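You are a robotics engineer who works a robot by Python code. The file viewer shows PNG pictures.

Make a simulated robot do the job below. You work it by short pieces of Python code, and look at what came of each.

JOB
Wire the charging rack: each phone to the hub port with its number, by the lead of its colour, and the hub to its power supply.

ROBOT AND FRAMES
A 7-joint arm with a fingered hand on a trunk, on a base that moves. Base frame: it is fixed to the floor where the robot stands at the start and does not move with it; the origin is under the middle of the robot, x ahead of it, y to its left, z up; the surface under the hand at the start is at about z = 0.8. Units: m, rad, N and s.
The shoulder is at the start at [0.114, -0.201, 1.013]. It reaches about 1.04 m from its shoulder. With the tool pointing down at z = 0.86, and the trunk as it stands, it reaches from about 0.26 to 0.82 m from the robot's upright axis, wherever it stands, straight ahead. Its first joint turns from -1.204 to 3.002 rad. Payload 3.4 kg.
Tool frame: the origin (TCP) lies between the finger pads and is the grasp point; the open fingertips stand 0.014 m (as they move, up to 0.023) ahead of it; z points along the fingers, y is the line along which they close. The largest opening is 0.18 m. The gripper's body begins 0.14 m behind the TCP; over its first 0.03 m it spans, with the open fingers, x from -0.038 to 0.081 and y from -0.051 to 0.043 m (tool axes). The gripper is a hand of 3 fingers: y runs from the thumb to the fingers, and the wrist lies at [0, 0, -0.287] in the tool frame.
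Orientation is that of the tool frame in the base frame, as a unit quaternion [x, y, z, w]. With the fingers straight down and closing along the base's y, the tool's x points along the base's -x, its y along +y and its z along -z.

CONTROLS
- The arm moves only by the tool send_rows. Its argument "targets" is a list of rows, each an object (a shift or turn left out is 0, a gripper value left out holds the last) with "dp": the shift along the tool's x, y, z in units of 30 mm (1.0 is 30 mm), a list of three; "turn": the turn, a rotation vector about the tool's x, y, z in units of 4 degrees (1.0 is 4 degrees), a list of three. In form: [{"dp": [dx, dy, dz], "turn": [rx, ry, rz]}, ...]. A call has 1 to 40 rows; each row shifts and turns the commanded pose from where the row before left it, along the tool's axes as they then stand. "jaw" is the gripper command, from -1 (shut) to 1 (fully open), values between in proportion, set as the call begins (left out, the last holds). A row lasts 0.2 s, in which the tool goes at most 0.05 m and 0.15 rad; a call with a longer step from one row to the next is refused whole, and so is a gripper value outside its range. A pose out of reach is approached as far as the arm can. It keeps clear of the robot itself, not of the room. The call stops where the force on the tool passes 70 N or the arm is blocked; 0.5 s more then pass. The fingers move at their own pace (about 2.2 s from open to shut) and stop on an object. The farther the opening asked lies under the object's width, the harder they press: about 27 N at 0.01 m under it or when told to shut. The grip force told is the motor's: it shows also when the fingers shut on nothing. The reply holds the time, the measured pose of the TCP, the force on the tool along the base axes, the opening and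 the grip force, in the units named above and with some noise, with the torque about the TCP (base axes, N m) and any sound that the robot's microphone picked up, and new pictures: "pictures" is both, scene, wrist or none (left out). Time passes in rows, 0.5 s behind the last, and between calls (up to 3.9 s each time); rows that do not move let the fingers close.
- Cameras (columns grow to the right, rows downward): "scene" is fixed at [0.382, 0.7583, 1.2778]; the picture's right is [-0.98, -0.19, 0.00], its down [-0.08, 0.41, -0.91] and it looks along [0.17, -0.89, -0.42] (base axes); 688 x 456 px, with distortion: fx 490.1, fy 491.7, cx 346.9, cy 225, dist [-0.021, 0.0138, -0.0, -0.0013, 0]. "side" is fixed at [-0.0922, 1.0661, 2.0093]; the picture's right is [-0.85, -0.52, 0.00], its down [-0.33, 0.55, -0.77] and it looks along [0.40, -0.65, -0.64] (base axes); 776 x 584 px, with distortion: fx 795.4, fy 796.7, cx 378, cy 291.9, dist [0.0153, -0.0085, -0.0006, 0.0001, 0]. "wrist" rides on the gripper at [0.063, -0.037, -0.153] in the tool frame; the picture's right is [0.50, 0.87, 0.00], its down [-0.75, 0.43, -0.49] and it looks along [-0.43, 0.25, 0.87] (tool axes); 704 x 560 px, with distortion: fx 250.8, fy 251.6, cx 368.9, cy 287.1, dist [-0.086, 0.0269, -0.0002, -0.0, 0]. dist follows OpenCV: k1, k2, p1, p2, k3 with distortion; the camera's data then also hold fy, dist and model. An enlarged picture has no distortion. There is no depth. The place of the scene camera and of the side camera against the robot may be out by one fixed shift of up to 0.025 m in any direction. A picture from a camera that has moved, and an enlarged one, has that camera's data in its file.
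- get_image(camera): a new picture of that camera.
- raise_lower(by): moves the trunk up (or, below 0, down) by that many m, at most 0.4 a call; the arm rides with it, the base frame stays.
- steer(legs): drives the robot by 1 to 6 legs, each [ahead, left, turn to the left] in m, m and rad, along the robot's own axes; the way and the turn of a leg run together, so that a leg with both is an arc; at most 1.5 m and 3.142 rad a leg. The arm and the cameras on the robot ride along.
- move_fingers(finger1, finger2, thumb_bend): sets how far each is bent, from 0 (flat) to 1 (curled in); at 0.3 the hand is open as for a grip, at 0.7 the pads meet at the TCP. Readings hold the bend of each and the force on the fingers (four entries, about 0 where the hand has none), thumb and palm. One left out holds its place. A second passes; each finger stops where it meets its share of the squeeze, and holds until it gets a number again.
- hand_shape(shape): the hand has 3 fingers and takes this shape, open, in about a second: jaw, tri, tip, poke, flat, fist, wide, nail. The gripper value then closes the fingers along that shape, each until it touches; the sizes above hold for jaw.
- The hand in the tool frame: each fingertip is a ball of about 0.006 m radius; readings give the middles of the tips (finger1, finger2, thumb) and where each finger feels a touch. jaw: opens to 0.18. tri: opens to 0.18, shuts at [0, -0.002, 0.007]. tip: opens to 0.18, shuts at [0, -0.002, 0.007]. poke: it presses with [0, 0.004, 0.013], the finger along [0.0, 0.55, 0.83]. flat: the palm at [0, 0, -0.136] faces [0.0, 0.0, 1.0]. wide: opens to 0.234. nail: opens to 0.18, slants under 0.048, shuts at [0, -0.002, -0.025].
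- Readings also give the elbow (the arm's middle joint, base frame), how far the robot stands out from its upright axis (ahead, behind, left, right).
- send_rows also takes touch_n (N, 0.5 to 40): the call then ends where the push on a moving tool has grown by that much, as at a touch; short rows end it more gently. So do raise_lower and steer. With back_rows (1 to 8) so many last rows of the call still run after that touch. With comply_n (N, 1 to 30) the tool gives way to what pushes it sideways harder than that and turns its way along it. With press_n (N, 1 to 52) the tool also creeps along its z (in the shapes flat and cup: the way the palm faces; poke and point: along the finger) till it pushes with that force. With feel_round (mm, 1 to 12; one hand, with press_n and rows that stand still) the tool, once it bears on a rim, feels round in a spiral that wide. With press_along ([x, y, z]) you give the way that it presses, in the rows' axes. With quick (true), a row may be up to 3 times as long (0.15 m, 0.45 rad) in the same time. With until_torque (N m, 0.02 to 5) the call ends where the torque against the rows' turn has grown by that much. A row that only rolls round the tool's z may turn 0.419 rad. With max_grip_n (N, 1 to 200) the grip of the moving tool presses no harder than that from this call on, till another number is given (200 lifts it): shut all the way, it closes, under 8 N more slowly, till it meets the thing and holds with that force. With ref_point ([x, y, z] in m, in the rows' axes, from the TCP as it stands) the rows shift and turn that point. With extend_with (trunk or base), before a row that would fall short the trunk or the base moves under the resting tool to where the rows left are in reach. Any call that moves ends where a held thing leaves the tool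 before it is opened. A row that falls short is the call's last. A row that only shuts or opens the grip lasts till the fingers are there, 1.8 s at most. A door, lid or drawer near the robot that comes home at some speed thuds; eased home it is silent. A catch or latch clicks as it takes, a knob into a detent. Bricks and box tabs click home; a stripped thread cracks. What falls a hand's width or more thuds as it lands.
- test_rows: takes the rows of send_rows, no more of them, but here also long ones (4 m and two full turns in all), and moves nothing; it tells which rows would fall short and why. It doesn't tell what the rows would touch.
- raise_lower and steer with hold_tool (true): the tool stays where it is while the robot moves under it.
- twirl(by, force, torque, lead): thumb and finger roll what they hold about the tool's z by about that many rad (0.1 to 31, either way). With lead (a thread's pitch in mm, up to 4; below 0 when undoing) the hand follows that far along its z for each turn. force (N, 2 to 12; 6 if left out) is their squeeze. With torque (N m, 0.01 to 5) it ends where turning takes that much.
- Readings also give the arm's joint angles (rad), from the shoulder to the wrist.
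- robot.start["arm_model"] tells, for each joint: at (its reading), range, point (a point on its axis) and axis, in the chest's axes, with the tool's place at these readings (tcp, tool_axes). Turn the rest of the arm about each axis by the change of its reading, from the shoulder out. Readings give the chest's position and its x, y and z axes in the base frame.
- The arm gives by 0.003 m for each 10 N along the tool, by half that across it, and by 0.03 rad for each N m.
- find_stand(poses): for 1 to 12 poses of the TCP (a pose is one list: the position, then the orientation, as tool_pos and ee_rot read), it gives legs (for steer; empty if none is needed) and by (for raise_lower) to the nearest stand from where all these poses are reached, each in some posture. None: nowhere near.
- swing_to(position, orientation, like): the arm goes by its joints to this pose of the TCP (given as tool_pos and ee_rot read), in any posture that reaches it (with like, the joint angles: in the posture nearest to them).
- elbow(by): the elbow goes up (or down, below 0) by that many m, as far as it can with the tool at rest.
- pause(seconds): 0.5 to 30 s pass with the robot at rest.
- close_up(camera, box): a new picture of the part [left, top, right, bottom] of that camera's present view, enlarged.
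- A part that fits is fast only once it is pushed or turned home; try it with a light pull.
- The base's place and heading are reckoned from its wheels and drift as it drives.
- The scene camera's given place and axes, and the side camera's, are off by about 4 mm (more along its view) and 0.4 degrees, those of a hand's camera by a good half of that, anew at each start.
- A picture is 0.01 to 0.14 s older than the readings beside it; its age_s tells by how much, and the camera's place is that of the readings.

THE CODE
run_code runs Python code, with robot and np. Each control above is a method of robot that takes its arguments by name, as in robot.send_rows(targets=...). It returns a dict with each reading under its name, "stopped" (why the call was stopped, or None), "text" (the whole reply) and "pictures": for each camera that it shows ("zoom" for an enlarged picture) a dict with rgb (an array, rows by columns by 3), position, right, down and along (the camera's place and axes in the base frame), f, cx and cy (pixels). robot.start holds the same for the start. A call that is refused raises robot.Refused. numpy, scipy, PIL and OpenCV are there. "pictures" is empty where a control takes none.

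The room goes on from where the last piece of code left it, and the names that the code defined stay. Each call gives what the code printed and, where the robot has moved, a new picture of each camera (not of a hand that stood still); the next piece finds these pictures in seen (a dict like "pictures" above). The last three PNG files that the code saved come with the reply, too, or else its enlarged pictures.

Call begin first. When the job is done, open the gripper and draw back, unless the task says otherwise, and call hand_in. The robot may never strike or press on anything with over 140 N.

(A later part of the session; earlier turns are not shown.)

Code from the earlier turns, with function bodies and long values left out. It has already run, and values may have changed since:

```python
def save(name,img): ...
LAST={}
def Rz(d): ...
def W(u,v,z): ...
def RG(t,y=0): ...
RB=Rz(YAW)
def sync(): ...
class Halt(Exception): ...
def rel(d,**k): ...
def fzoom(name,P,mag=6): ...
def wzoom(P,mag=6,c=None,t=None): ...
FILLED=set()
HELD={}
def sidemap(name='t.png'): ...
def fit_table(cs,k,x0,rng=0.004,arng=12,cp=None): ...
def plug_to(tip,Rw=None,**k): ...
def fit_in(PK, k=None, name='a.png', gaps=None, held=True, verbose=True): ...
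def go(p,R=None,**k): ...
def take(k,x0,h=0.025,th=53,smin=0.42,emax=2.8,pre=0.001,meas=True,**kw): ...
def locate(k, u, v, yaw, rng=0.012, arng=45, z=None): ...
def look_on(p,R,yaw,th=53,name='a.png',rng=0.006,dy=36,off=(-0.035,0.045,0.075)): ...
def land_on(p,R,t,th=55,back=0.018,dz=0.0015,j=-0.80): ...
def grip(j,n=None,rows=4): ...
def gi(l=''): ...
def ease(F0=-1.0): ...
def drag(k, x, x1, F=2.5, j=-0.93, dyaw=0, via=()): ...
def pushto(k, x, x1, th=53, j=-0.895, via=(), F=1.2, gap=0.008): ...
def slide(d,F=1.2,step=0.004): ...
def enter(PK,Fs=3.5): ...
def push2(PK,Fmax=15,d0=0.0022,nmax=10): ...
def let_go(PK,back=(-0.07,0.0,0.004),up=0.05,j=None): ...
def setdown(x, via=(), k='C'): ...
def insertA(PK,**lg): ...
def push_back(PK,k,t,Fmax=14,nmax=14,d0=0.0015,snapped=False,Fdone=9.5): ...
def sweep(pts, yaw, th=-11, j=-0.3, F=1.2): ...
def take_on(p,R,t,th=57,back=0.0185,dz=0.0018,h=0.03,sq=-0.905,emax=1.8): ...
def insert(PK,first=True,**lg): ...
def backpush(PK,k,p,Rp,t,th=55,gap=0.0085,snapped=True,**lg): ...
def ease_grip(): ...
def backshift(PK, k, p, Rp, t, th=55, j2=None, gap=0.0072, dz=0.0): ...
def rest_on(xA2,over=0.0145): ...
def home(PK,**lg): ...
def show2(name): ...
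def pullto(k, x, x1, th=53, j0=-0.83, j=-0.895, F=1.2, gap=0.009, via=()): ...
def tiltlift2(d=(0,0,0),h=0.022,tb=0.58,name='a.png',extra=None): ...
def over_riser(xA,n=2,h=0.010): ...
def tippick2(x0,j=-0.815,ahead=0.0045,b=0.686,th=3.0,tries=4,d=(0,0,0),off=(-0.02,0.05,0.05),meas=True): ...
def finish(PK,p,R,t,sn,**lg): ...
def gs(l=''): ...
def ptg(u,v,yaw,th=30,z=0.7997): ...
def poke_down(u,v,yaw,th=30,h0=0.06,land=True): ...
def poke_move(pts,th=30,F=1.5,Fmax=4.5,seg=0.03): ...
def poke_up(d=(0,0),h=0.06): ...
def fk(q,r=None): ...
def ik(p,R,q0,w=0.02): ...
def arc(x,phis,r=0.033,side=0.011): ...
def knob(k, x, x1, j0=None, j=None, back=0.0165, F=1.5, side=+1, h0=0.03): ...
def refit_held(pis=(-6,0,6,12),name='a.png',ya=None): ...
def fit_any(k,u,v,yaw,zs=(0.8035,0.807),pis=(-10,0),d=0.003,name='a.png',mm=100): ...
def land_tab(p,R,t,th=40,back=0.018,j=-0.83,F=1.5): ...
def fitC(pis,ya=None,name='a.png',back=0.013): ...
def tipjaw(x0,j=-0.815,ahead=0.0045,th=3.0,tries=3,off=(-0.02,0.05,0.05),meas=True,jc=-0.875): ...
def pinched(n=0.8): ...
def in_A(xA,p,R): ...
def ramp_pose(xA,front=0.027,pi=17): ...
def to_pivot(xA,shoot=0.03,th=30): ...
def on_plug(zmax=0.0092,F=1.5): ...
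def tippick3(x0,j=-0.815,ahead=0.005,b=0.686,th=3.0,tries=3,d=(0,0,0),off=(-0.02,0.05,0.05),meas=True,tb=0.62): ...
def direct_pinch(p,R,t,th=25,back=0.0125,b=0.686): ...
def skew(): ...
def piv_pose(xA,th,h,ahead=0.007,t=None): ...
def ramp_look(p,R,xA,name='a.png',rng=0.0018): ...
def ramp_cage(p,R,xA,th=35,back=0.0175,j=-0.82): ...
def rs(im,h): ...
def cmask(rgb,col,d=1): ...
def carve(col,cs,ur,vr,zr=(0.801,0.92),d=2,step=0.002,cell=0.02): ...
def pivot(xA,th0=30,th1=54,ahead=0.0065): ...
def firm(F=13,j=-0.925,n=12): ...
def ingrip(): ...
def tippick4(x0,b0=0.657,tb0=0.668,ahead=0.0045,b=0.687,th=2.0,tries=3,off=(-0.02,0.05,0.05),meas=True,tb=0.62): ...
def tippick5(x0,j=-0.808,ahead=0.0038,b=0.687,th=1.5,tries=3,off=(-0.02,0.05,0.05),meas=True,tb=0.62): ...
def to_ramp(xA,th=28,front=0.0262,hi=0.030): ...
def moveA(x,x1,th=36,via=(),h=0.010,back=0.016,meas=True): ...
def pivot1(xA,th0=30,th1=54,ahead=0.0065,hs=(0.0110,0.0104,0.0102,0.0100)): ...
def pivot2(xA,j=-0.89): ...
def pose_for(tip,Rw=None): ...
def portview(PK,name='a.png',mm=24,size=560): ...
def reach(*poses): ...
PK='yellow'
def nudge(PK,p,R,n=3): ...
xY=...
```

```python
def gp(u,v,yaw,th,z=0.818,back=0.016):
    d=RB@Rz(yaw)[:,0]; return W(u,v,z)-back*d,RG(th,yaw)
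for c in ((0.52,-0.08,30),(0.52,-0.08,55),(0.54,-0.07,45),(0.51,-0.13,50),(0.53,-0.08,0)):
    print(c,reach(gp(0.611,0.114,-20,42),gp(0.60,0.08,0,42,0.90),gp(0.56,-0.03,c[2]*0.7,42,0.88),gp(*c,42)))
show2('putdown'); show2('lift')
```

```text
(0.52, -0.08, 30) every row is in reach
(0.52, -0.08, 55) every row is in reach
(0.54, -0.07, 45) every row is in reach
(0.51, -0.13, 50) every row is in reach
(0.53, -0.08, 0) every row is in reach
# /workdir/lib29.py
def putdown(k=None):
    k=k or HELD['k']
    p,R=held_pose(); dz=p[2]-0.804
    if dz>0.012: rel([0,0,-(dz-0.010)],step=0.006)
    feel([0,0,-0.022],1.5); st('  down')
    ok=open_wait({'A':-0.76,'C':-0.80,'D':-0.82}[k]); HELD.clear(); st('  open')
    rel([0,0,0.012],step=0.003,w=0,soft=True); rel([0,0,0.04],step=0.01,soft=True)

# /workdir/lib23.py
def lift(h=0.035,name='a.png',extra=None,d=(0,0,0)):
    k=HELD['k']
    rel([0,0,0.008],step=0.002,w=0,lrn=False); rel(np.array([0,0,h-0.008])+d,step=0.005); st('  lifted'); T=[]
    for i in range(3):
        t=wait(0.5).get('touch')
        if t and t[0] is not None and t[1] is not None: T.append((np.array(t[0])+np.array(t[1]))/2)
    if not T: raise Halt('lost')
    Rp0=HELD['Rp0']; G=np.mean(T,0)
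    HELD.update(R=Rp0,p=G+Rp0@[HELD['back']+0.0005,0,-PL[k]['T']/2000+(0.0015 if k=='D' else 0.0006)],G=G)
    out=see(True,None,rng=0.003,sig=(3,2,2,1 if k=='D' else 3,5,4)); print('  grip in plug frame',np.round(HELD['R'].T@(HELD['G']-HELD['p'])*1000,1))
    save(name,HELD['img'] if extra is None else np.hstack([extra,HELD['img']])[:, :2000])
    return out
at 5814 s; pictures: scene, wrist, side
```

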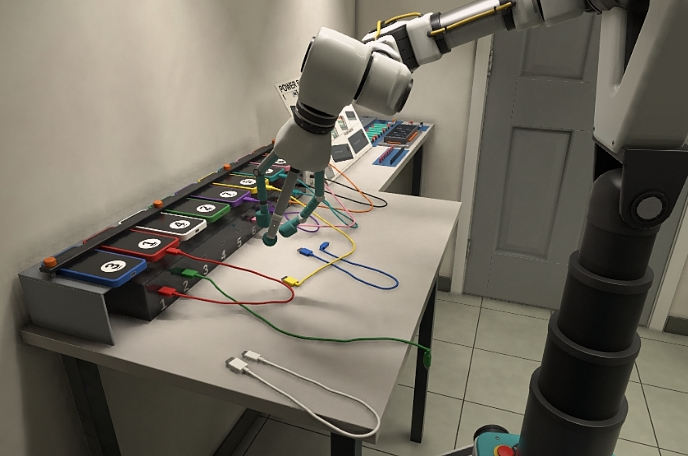

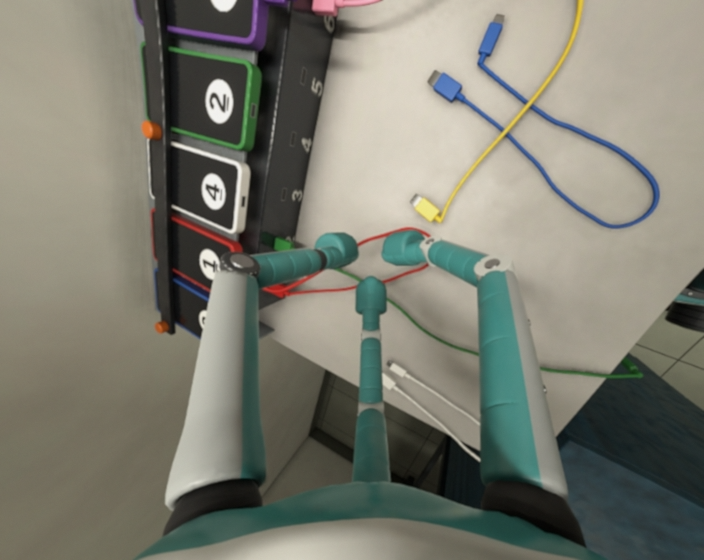

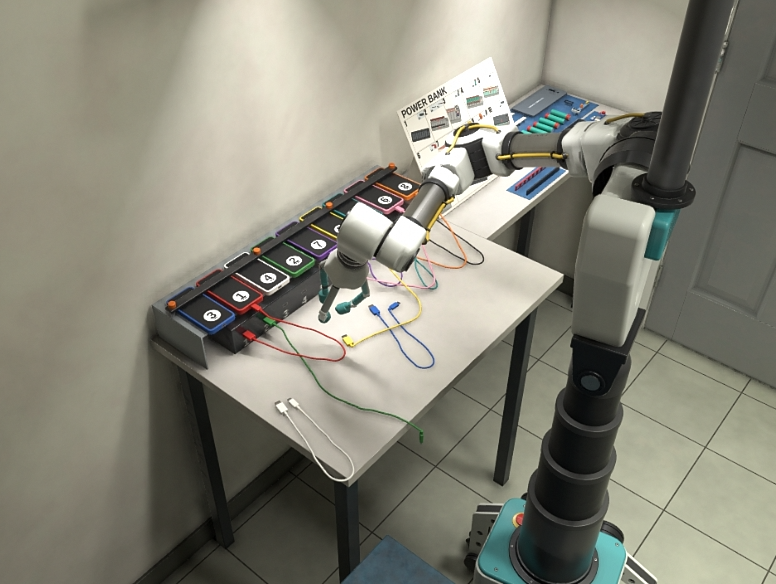

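```python
try:
    out=take('A',xY,th=36,back=0.014,h=0.03); ingrip(); gs('held')
except Halt as e: print('HALT',e)
```

```text
fit A [610.1 112.4 -21.1] 0.65
  landed [-2.4  0.8  1.3] x [ 14.4 -13.7] h [8.5 7.9]
  touch p [596.8 118.4 818.3] F [-0.6 -0.8  2.9] b [0.66, 0.66, 0.66] ff [2.4, 1.6, 0.0] touch [[10.8, 9.1, 13.1], [-10.8, 10.2, 11.4], None]
  sq x [ 12.9 -12.7] h [5.7 6.5] p [598.7 118.7 817.4] F [ 0.4 -0.3  2.3] b [0.66, 0.66, 0.67] ff [3.0, 3.2, 0.0] touch [[9.7, 8.9, 10.8], [-8.9, 9.5, 11.1], None]
  lifted p [598.6 119.4 847.8] F [ 0.2  0.3 -0.1] b [0.67, 0.67, 0.67] ff [6.0, 6.0, 0.1] touch [[8.0, 7.8, 7.6], [-8.0, 6.1, 7.1], None]
  t [0.5 1.1 0.2] 4 tip [623.33 110.72 832.09] rpy [ -0.8   1.5 -20.1] slip [ 3.7 -0.5 -3. ] [0.57, 0.62, 0.6]
  grip in plug frame [-18.3   0.7   5.8]
  grip [-18.3   0.7   5.8] 37.8
held x [ 12.3 -12.1] y [  7.2   6.4 -12. ] ff [7.6, 7.5, 0.0] w 0.0129 touch [[7.7, 7.0, 6.7], [-7.7, 6.3, 7.3], None]
at 5835 s; pictures: scene, wrist, side, a.png
```

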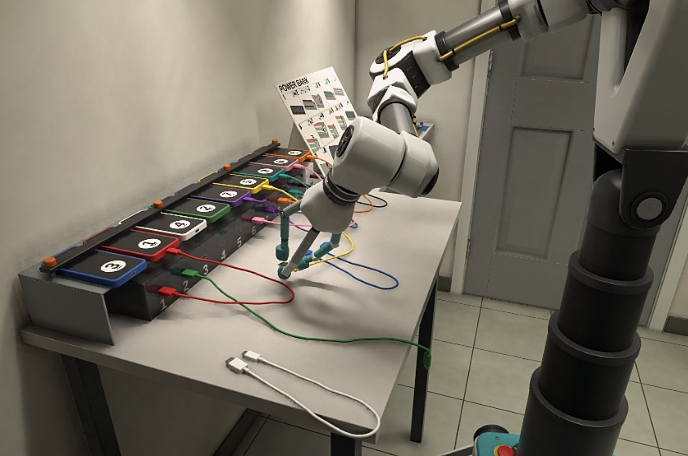

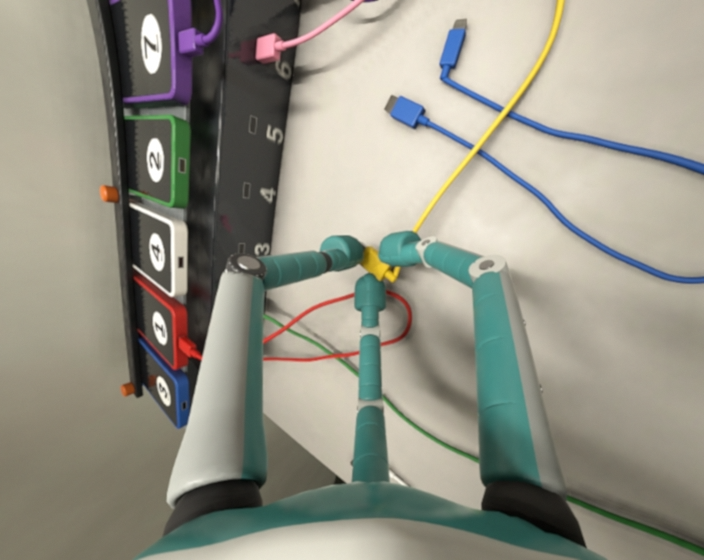

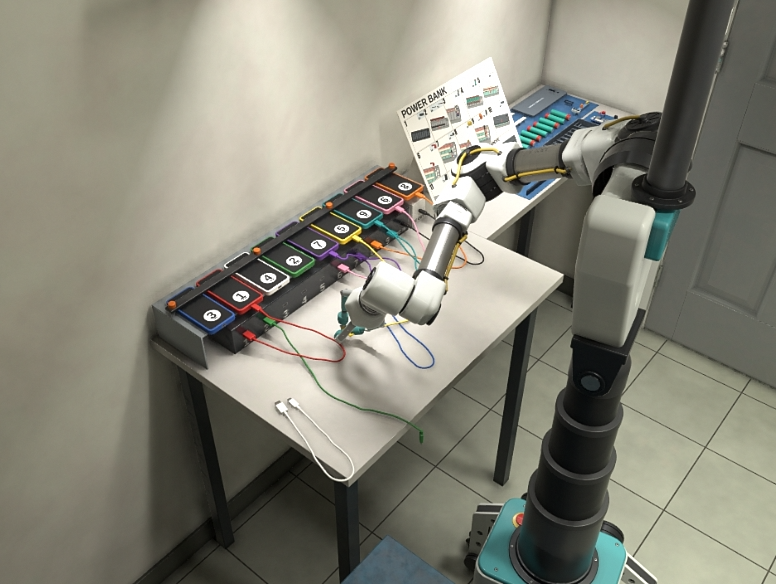

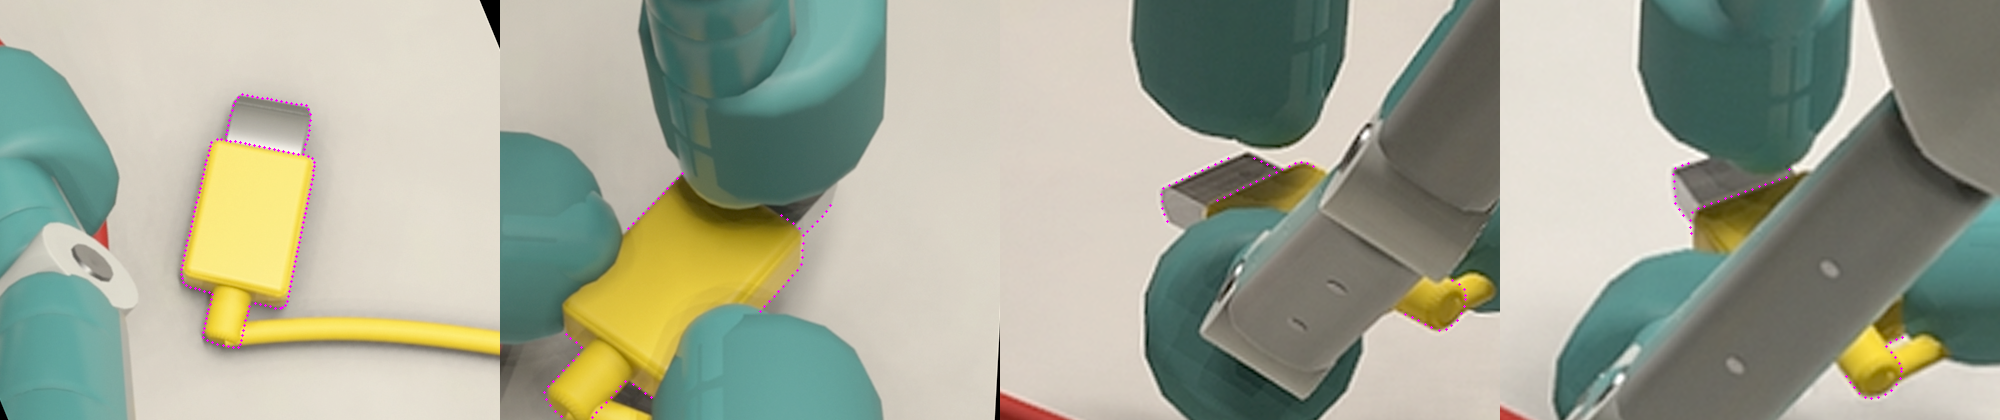

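```python
try:
    plug_to(W(0.61,0.10,0.90),RB@Rz(15),step=0.008,w=0); pinched()
    plug_to(W(0.56,0.01,0.91),RB@Rz(45),step=0.008,w=0); pinched()
    plug_to(W(0.525,-0.075,0.87),RB@Rz(45),step=0.008,w=0); pinched()
    plug_to(W(0.525,-0.075,0.825),RB@Rz(45),step=0.008,w=0.5); pinched(); gs('over'); print(LAST['joint angles'],LAST['elbow'])
except Halt as e: print('HALT',e)
save('a.png',fzoom('scene',W(0.55,-0.08,0.82),3)['rgb'])
```

```text
over x [ 11.1 -10.9] y [  7.1   6.1 -12. ] ff [13.3, 13.6, 0.0] w 0.0121 touch [[7.6, 7.9, 6.5], [-8.4, 4.8, 7.4], None]
[1.145, 1.386, -2.211, 2.33, -0.183, -0.586, -1.787] [0.2154, -0.5464, 1.2577]
at 5846 s; pictures: scene, wrist, side, a.png
```

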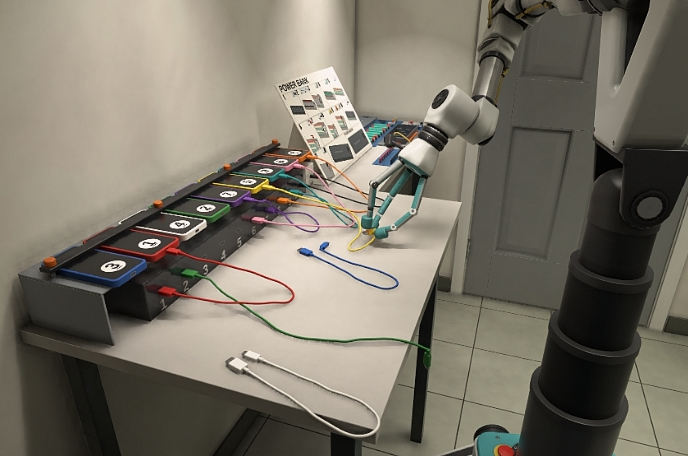

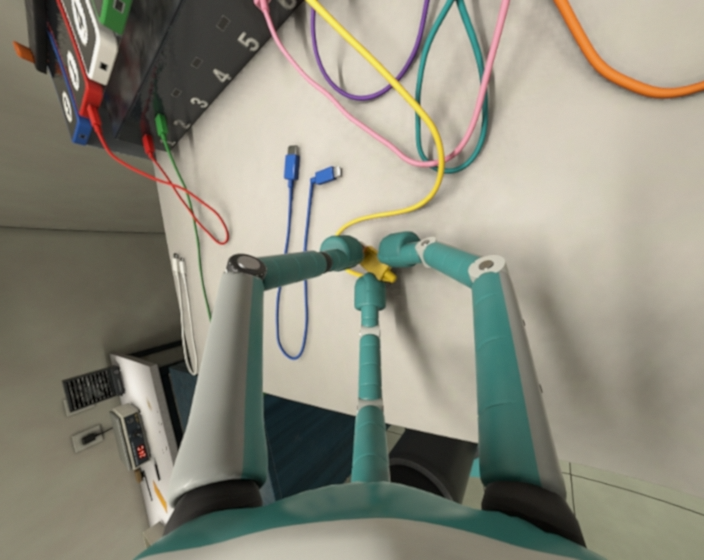

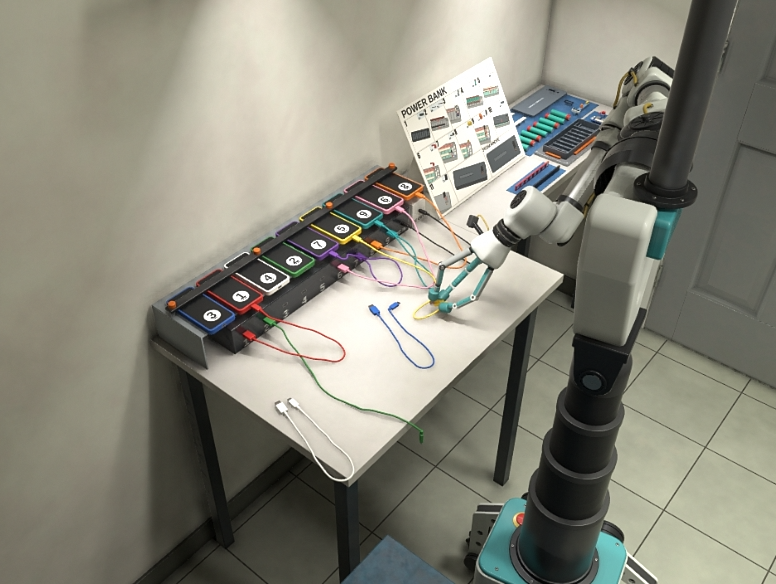

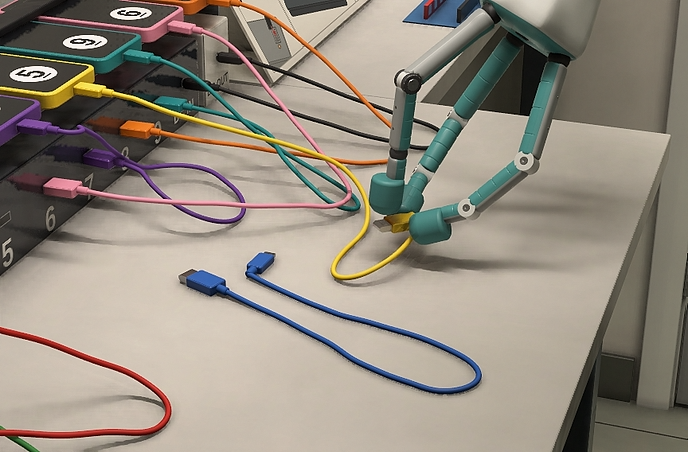

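```python
for c in ((0.515,-0.17,0),(0.515,-0.17,-25),(0.50,-0.19,10)):
    print(c,reach(pose_for(W(0.52,-0.12,0.83),RB@Rz(20)),pose_for(W(c[0],c[1],0.82),RB@Rz(c[2])),pose_for(W(c[0],c[1],0.803),RB@Rz(c[2])),pose_for(W(c[0],c[1],0.86),RB@Rz(c[2]))))
```

```text
(0.515, -0.17, 0) would fall short: row 9 (row 9: joint 3, 4 at its end (1 is at the shoulder); short by 0.011 m and 0.0 rad; the last pose is in reach with the trunk moved by 0.05 m; with extend_with the robot looks for a place from which the rows are in reach)
(0.515, -0.17, -25) every row is in reach
(0.5, -0.19, 10) every row is in reach
at 5846 s; pictures: scene, wrist, side
```

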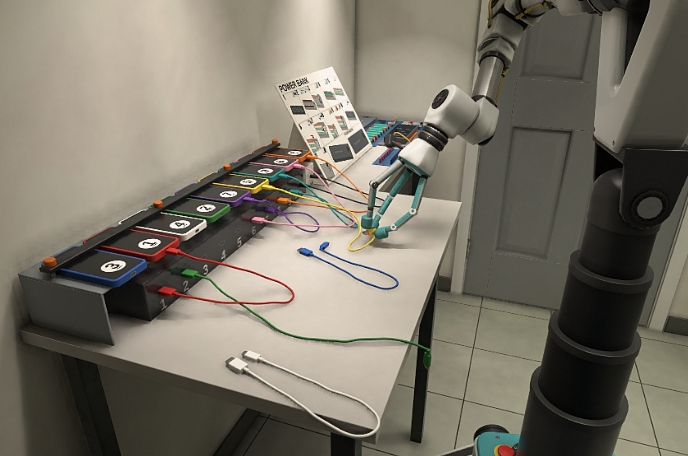

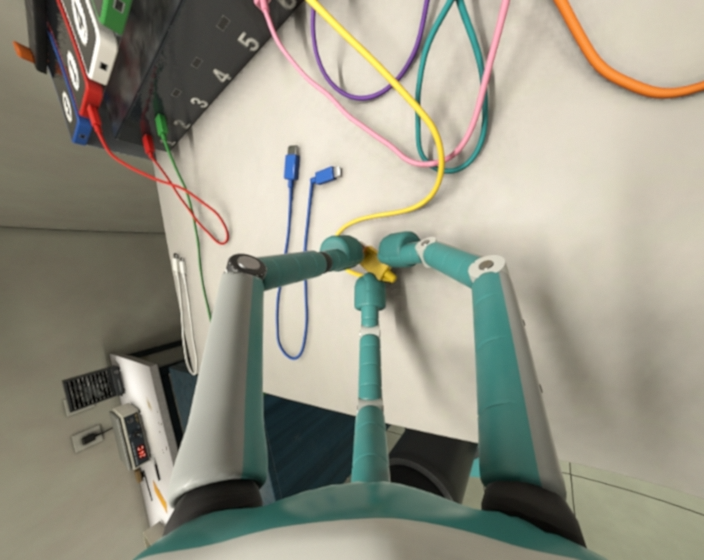

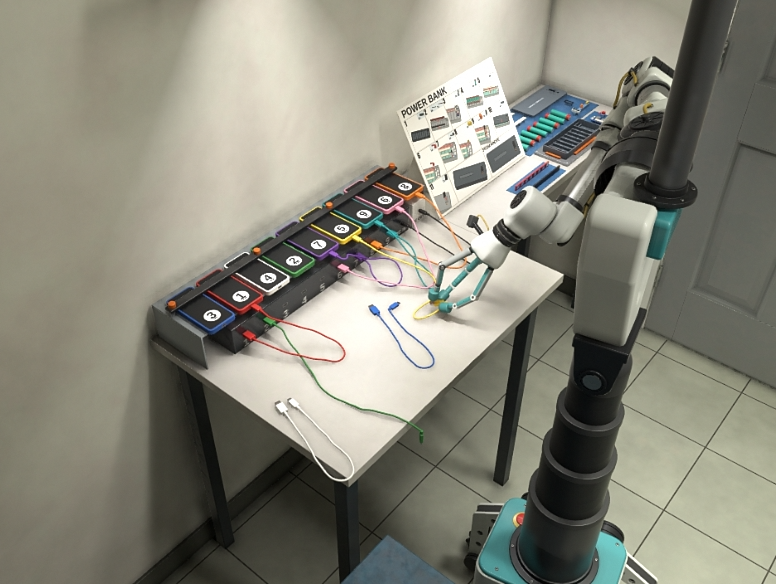

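```python
try:
    plug_to(W(0.52,-0.115,0.828),RB@Rz(15),step=0.006,w=0); pinched()
    plug_to(W(0.52,-0.16,0.82),RB@Rz(-25),step=0.006,w=0.5); pinched(); gs('over'); print(LAST['joint angles'],LAST['elbow'])
except Halt as e: print('HALT',e)
save('a.png',fzoom('scene',W(0.53,-0.12,0.82),4)['rgb'])
```

```text
HALT lost
at 5852 s; pictures: scene, wrist, side, a.png
```

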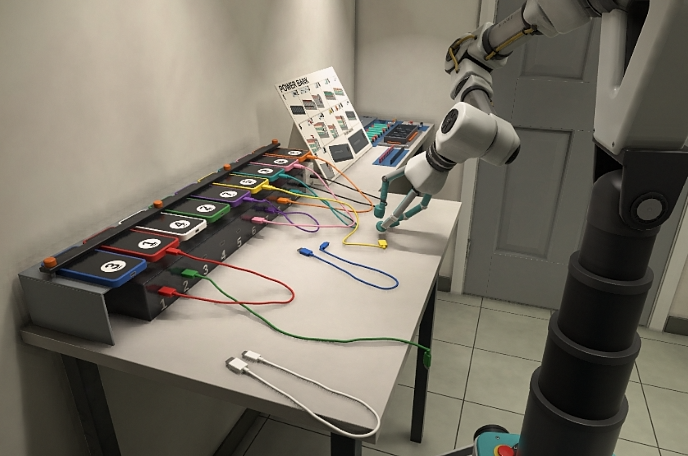

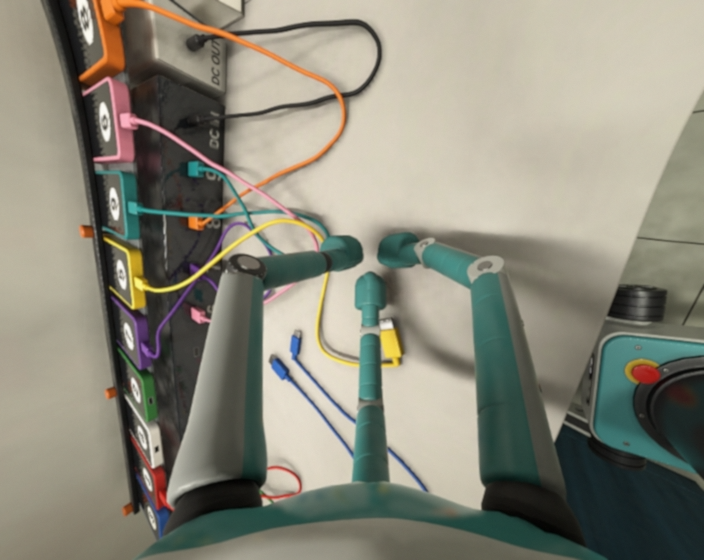

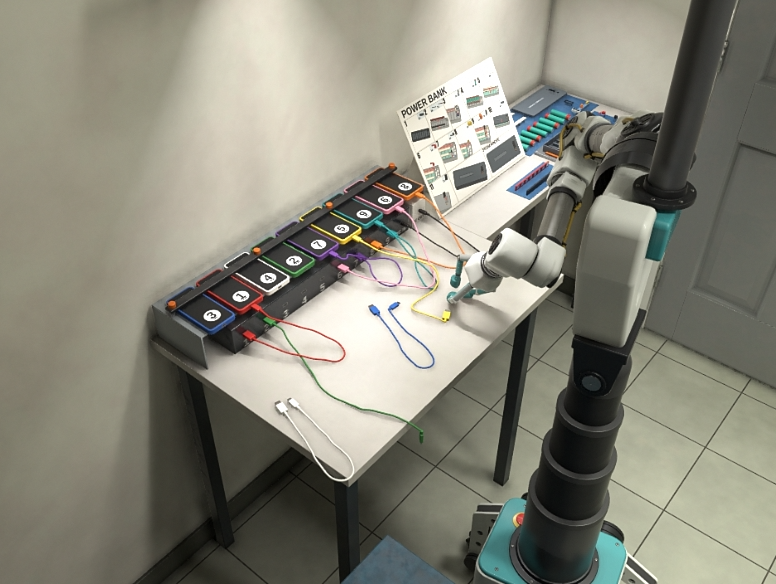

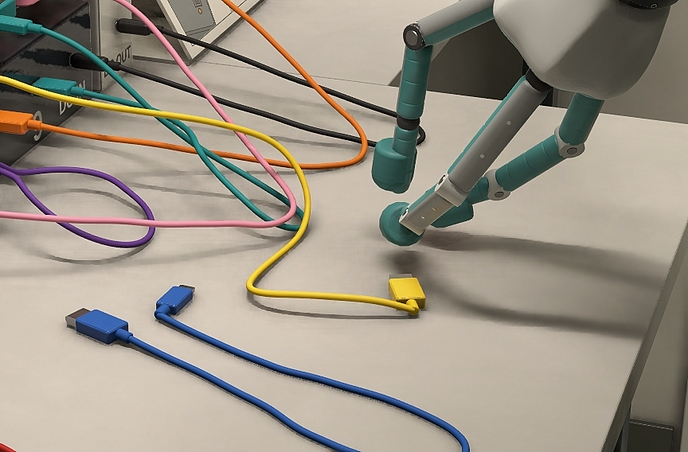

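```python
HELD.clear(); PK='blue'
try:
    sync(); go(W(0.53,-0.14,0.87),RG(20,-30),step=0.01,w=0)
    go(W(0.635,-0.02,0.90),RG(3,-80),step=0.012)
    xC,s=locate('C',0.596,-0.048,-88,0.012,25)
    xA,s2=locate('A',0.634,-0.001,-17,0.008,15)
    save('a.png',wzoom(W(0.60,-0.03,0.803),3)['rgb']); print(LAST['joint angles'])
except Halt as e: print('HALT',e)
```

```text
locate C [597.  -49.7 -94.3] 0.57
locate A [632.5  -1.7 -20.4] 0.57
[1.15, 0.731, -1.375, 1.927, 1.218, -1.637, -0.374]
at 5857 s; pictures: scene, wrist, side, a.png
```

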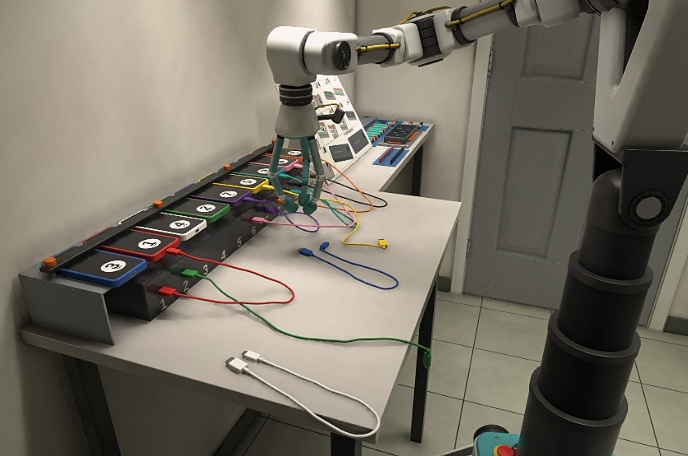

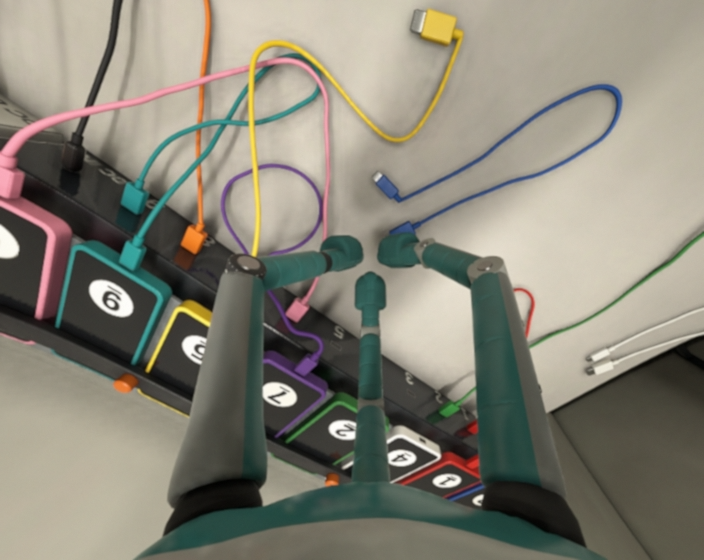

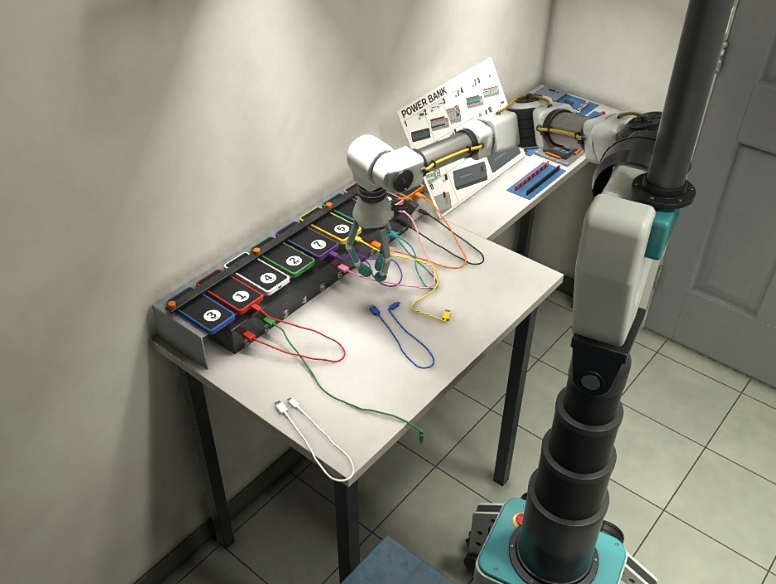

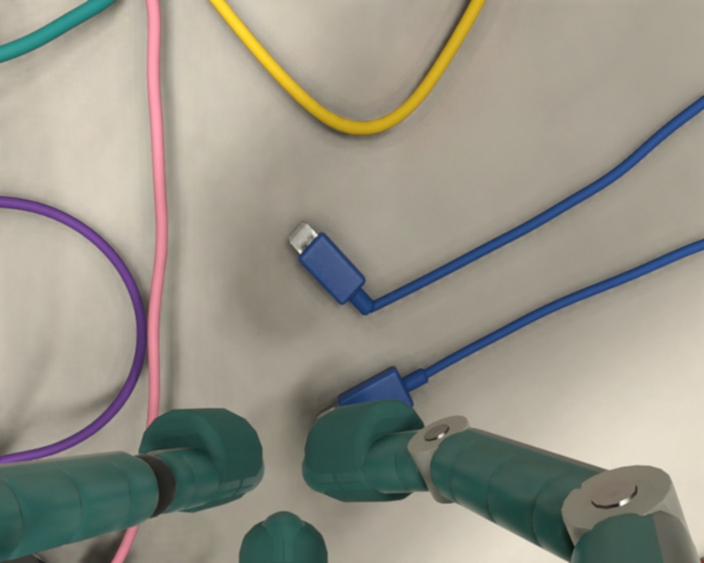

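```python
try:
    out=tippick5(xC,off=(-0.025,0.04,0.065))
    ingrip(); print('skew',skew())
except Halt as e:
    print('HALT',e)
```

```text
fit C [595.8 -48.6 -94.1] 0.51
  refit [-0.9  0.9 -0.5] 0.48
  landed [ 0.3 -0.9  0.9] x [ 12.6 -13.2] h [10.6 10.6]
  touch p [594.8 -36.8 817.3] F [ 0.  -0.3  1.3] b [0.66, 0.66, 0.66] ff [0.0, 0.0, 1.2] touch [None, None, [-1.3, -13.7, 12.9]]
  tilt [ -0.4   6.5 -93.8] [0.43, 0.46, 0.49] tips in plug frame [[-19.9, -14.6, 8.1], [-20.4, 11.2, 8.2], [1.3, -1.8, 11.3]]
  tilt [  0.6  21.5 -94.1] [0.5, 0.49, 0.5] tips in plug frame [[-21.0, -13.9, 1.3], [-19.3, 12.7, 1.5], [0.8, -0.0, 10.3]]
  tilt [ -0.3  13.6 -97.9] [0.46, 0.29, 0.31] tips in plug frame [[-14.9, -16.6, 2.2], [-15.2, 10.0, 2.2], [7.0, -1.4, 8.2]]
  state tips [[13.4, 9.1, 6.7], [-13.2, 7.8, 6.7], [-0.3, -14.6, 6.7]] ff [0.0, 0.5, 0.2] w 0.0175 gf 0.1 F [ 0.  -0.2  0.5] touch [None, [-10.9, 10.9, 14.0], None]
  closed x [  4.4 -18.5] h [8.8 9.3] p [596.  -41.2 816.2] F [0.3 0.3 2.4] b [0.7, 0.65, 0.66] ff [2.7, 3.4, 0.1] touch [[-1.1, 6.0, 6.7], [-14.2, 7.1, 9.0], None]
  again [597.9 -43.5 -97. ] 0.44
  refit [-0.3 -0.2  1.7] 0.49
  landed [-0.4 -0.3  1.7] x [ 13.6 -11.9] h [10.2 11.5]
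  touch p [598.6 -33.  818.1] F [ 0.1 -0.4  0.2] b [0.66, 0.67, 0.66] ff [0.1, 0.0, 0.6] touch [None, None, [-1.2, -15.8, 14.8]]
  tilt [  -0.9   19.9 -101.6] [0.45, 0.44, 0.48] tips in plug frame [[-13.2, -13.7, 0.3], [-14.6, 11.7, 1.6], [6.6, 1.0, 9.5]]
  state tips [[13.6, 8.0, 8.0], [-11.9, 7.0, 6.8], [0.4, -14.8, 6.9]] ff [0.1, 0.8, 0.6] w 0.0164 gf 0.1 F [ 0.1 -0.1  1. ] touch [None, [-9.7, 10.1, 15.9], [-0.4, -10.9, 11.1]]
  closed x [  9.6 -11.4] h [8.2 8.3] p [598.2 -32.9 815.1] F [-0.1 -0.4  0.4] b [0.68, 0.68, 0.66] ff [4.9, 4.8, 0.9] touch [[5.9, 4.3, 6.7], [-5.6, 5.0, 6.5], [0.3, -10.6, 10.2]]
  up x [11.2 -9.4] h [13.4 13.5] p [598.9 -32.9 820.4] F [ 0.2 -0.3 -0.4] b [0.67, 0.68, 0.67] ff [3.7, 3.7, 0.2] touch [[6.0, 5.2, 7.8], [-5.4, 6.1, 6.7], None]
  up x [  9.6 -10.5] h [28.8 29.7] p [598.9 -34.7 836.4] F [ 0.4  0.3 -0.1] b [0.68, 0.67, 0.62] ff [3.8, 3.8, 0.0] touch [[5.8, 6.0, 8.7], [-6.1, 6.4, 7.5], None]
  t [1.1 1.7 1.6] 2 tip [600.34 -46.94 821.7 ] rpy [  2.1  12.7 -97. ] slip [-1.4  1.4 -3.3] [0.38, 0.31, 0.33]
  grip [-14.7  -1.3   4.3]
  grip [-14.7  -1.3   4.3] 13.8
skew 0.05799996189170177
at 5920 s; pictures: scene, wrist, side, a.png
```

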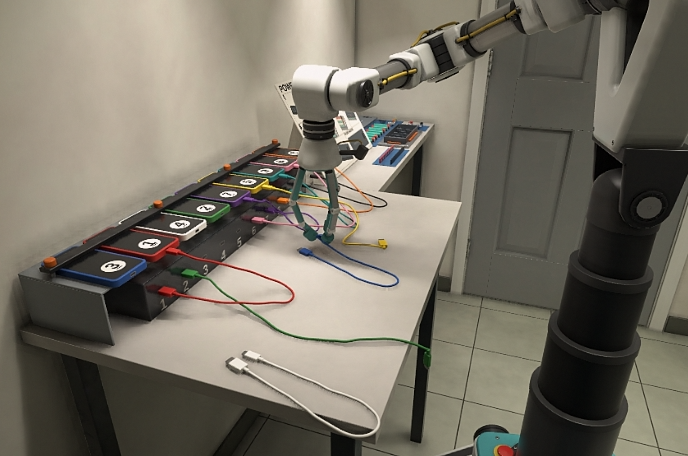

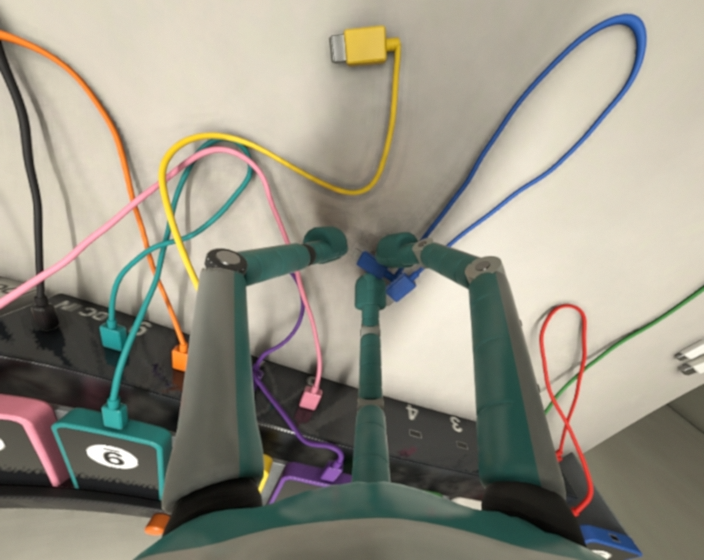

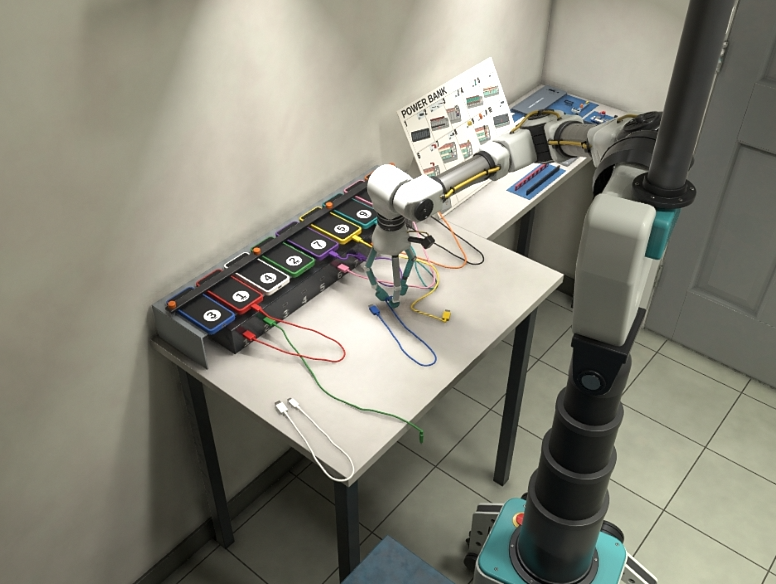

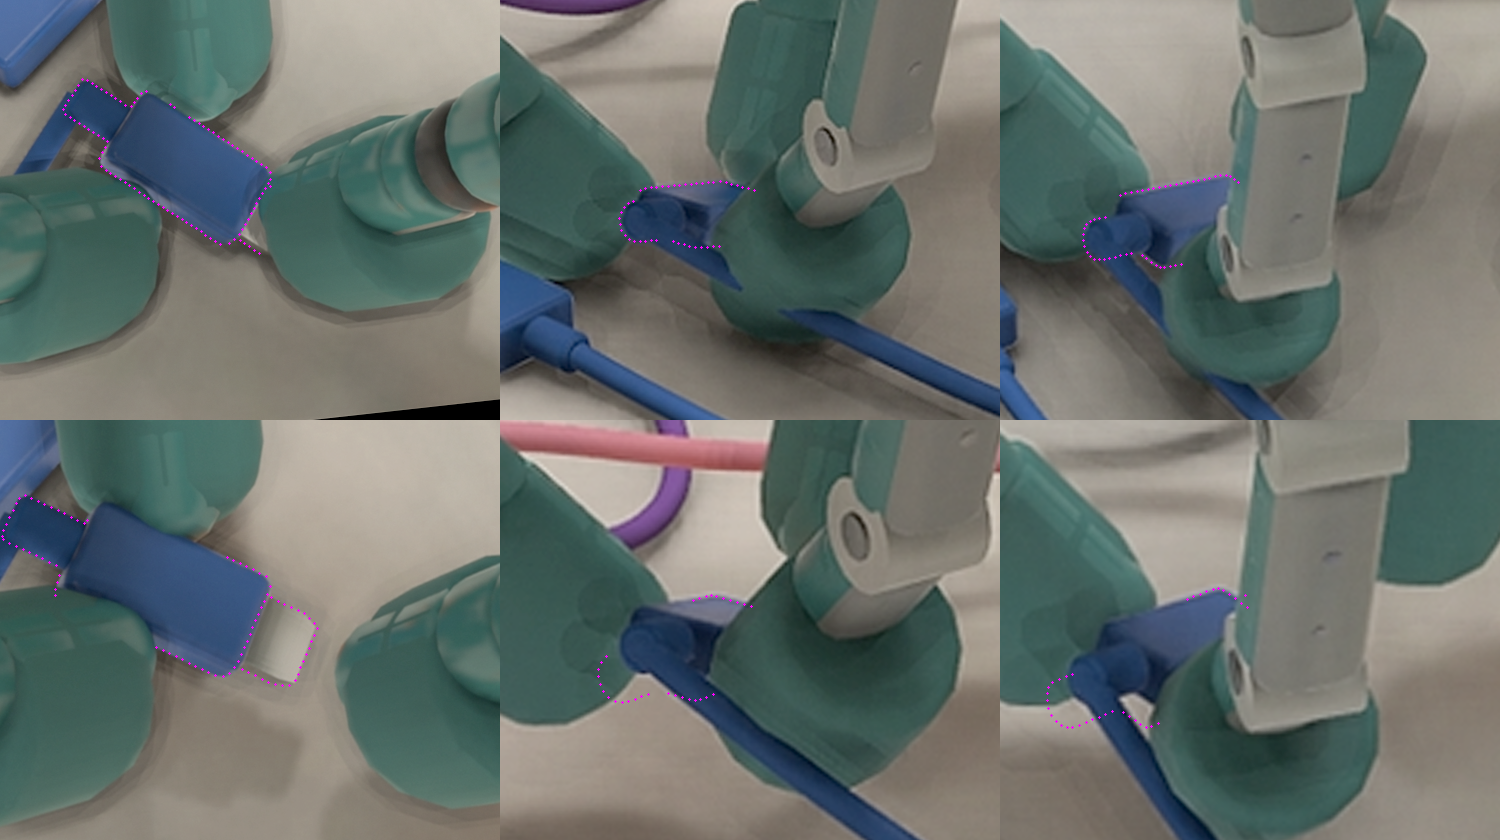

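```python
try:
    HELD['p']=HELD['G']+HELD['R']@[0.015,0.0005,-0.0015]
    rel([0,0,0.008],lrn=False,w=0)
    xA=to_pivot(xA,shoot=0)
    print(xA); ingrip(); gi('now'); print('skew',skew())
except Halt as e:
    print('HALT',e)
```

```text
over x [  9.6 -10.5] y [  6.3   6.3 -24.8] ff [3.9, 3.8, 0.0] w 0.017 touch [[6.2, 5.8, 7.1], [-5.9, 6.3, 6.9], None]
no sockets seen
  t [1.1 1.7 1.6] 0 tip [660.43 -11.38 826.34] rpy [  2.6 -10.9 -18.6] slip [-0.1  0.8 -1.2] [0.4, 0.32, 0.42]
  riser [637.5  -2.9 -27.4] 0.54
  pinch in A frame [ 3.1 -1.2 23.8] tail [-9.4 -2.2 20.1] grip [-14.9  -0.9   1.3] theta 18.8
[  0.6375  -0.0029 -27.4346]
  grip [-14.9  -0.9   1.3] 18.8
now tips [[9.6, 6.3, 7.7], [-10.5, 6.3, 6.9], [0.3, -24.8, 7.7]] ff [3.9, 3.8, 0.0] w 0.017 gf 3.6 F [ 0.2 -0.1 -0.6] touch [[6.2, 5.8, 7.1], [-5.9, 6.3, 6.9], None]
skew 1.9115531742036693
at 5927 s; pictures: scene, wrist, side, a.png
```

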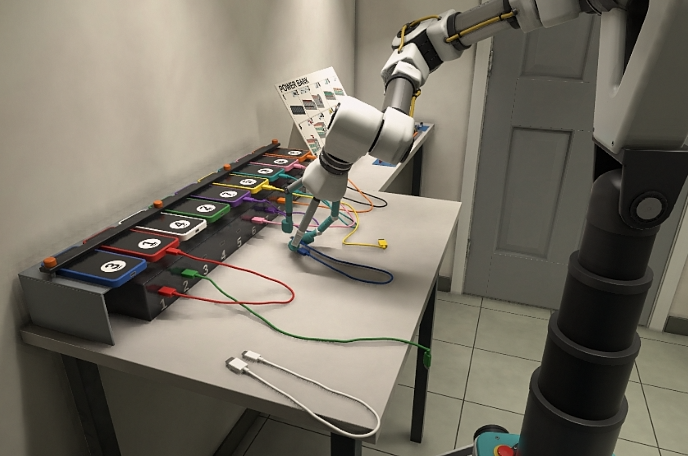

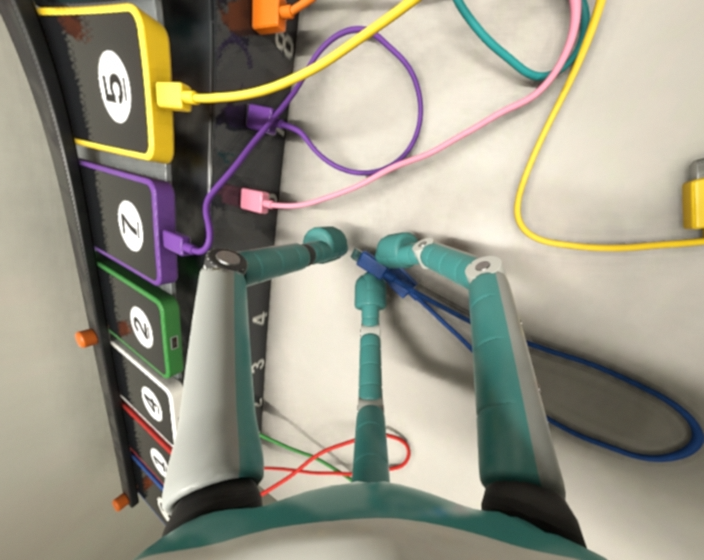

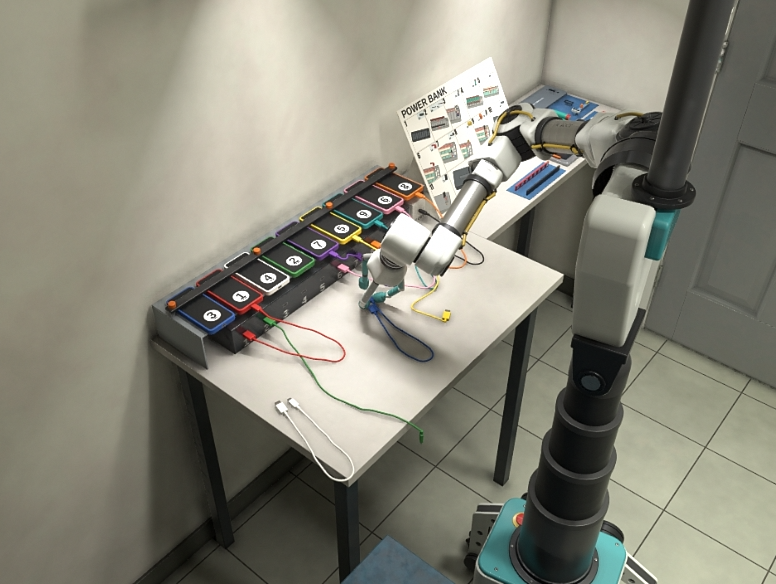

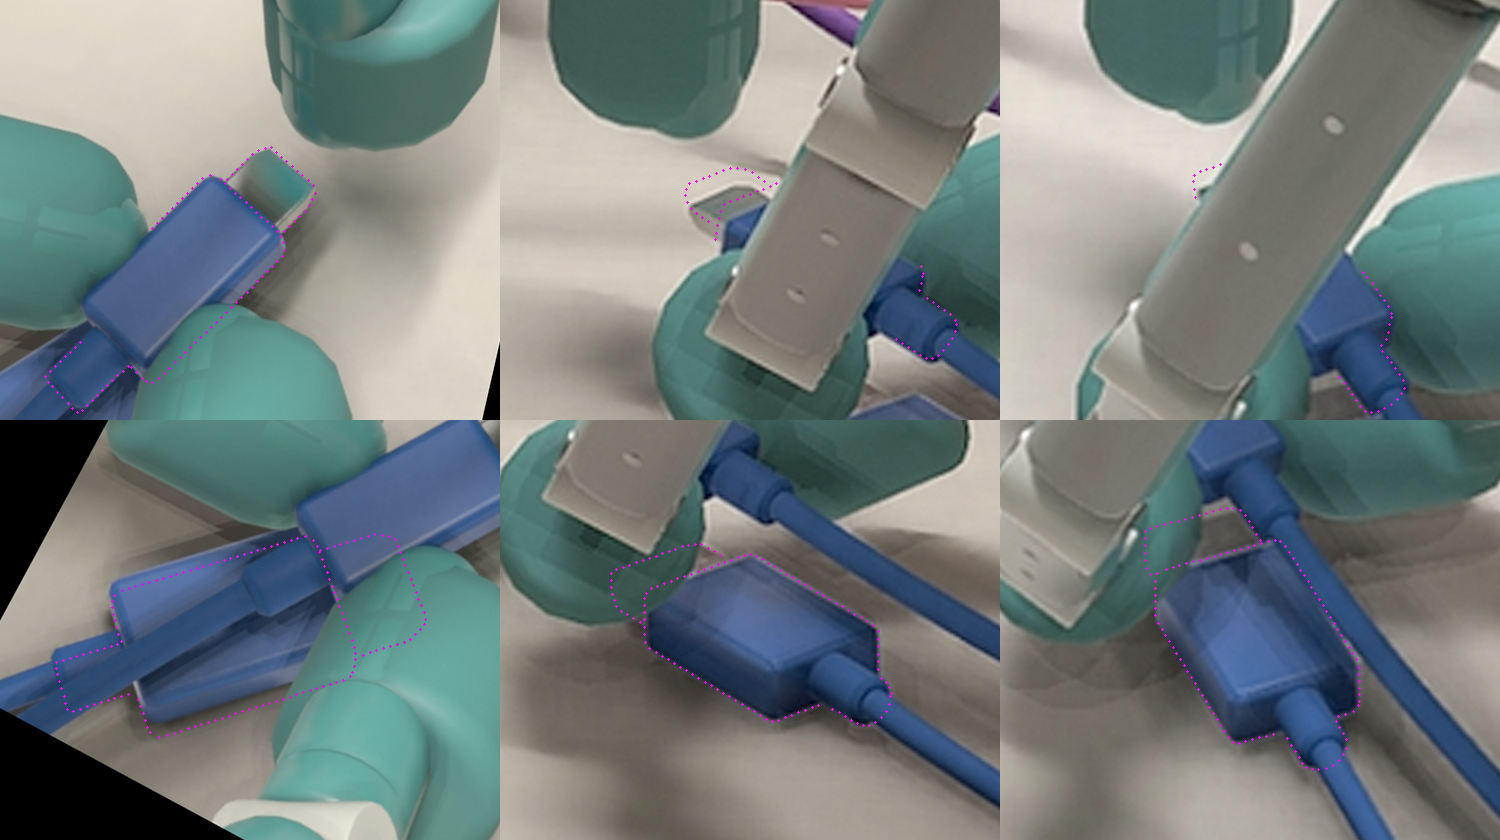

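```python
try:
    p,R=pivot1(xA,hs=(0.0110,0.0102,0.0098,0.0094)); gi('now'); print('skew',skew())
except Halt as e:
    print('HALT',e)
```

```text
lean x [  8.7 -11.7] h [12.7 11.2] p [642.6 -11.5 821.2] F [ 1.  -0.3  1.4] b [0.68, 0.66, 0.62] ff [3.6, 4.7, 0.0] touch [[4.9, 6.8, 7.8], [-7.1, 8.8, 7.9], None]
  lean x [  9.7 -11. ] h [10.5  7.8] p [640.3  -8.7 819.1] F [ 1.2 -0.7  2.9] b [0.68, 0.67, 0.62] ff [4.1, 4.9, 0.0] touch [[5.3, 5.6, 6.1], [-6.6, 9.5, 8.5], None]
  lean x [11.6 -9.3] h [ 8.8 11.6] p [639.4  -7.9 818.8] F [ 0.1 -0.1  1. ] b [0.67, 0.69, 0.62] ff [3.6, 3.5, 0.0] touch [[8.4, 6.5, 9.1], [-4.6, 5.2, 7.2], None]
  lean x [ 10. -12.] h [8.5 7.2] p [638.4  -7.4 816.9] F [-0.1 -0.1  0.8] b [0.68, 0.67, 0.62] ff [3.5, 3.4, 0.0] touch [[4.8, 5.7, 6.9], [-6.6, 7.2, 7.8], None]
  t [ 0.4 -0.3  0.6] 1 tip [662.09 -15.98 804.91] rpy [ -1.   11.6 -25.4] slip [ 0.3  1.9 -0.7] [0.42, 0.59, 0.56]
  pinch in A frame [ 5.5 -3.3  8.4] tail [-6.2 -1.5 12.2] grip [-15.9  -2.2  -1.4] theta 65.6
now tips [[10.0, 5.7, 7.0], [-12.0, 7.2, 7.2], [0.3, -24.8, 7.7]] ff [3.5, 3.4, 0.0] w 0.0168 gf 3.6 F [-0.1 -0.1  0.8] touch [[4.8, 5.7, 6.9], [-6.6, 7.2, 7.8], None]
skew 4.685831895077246
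at 5937 s; pictures: scene, wrist, side, a.png
```

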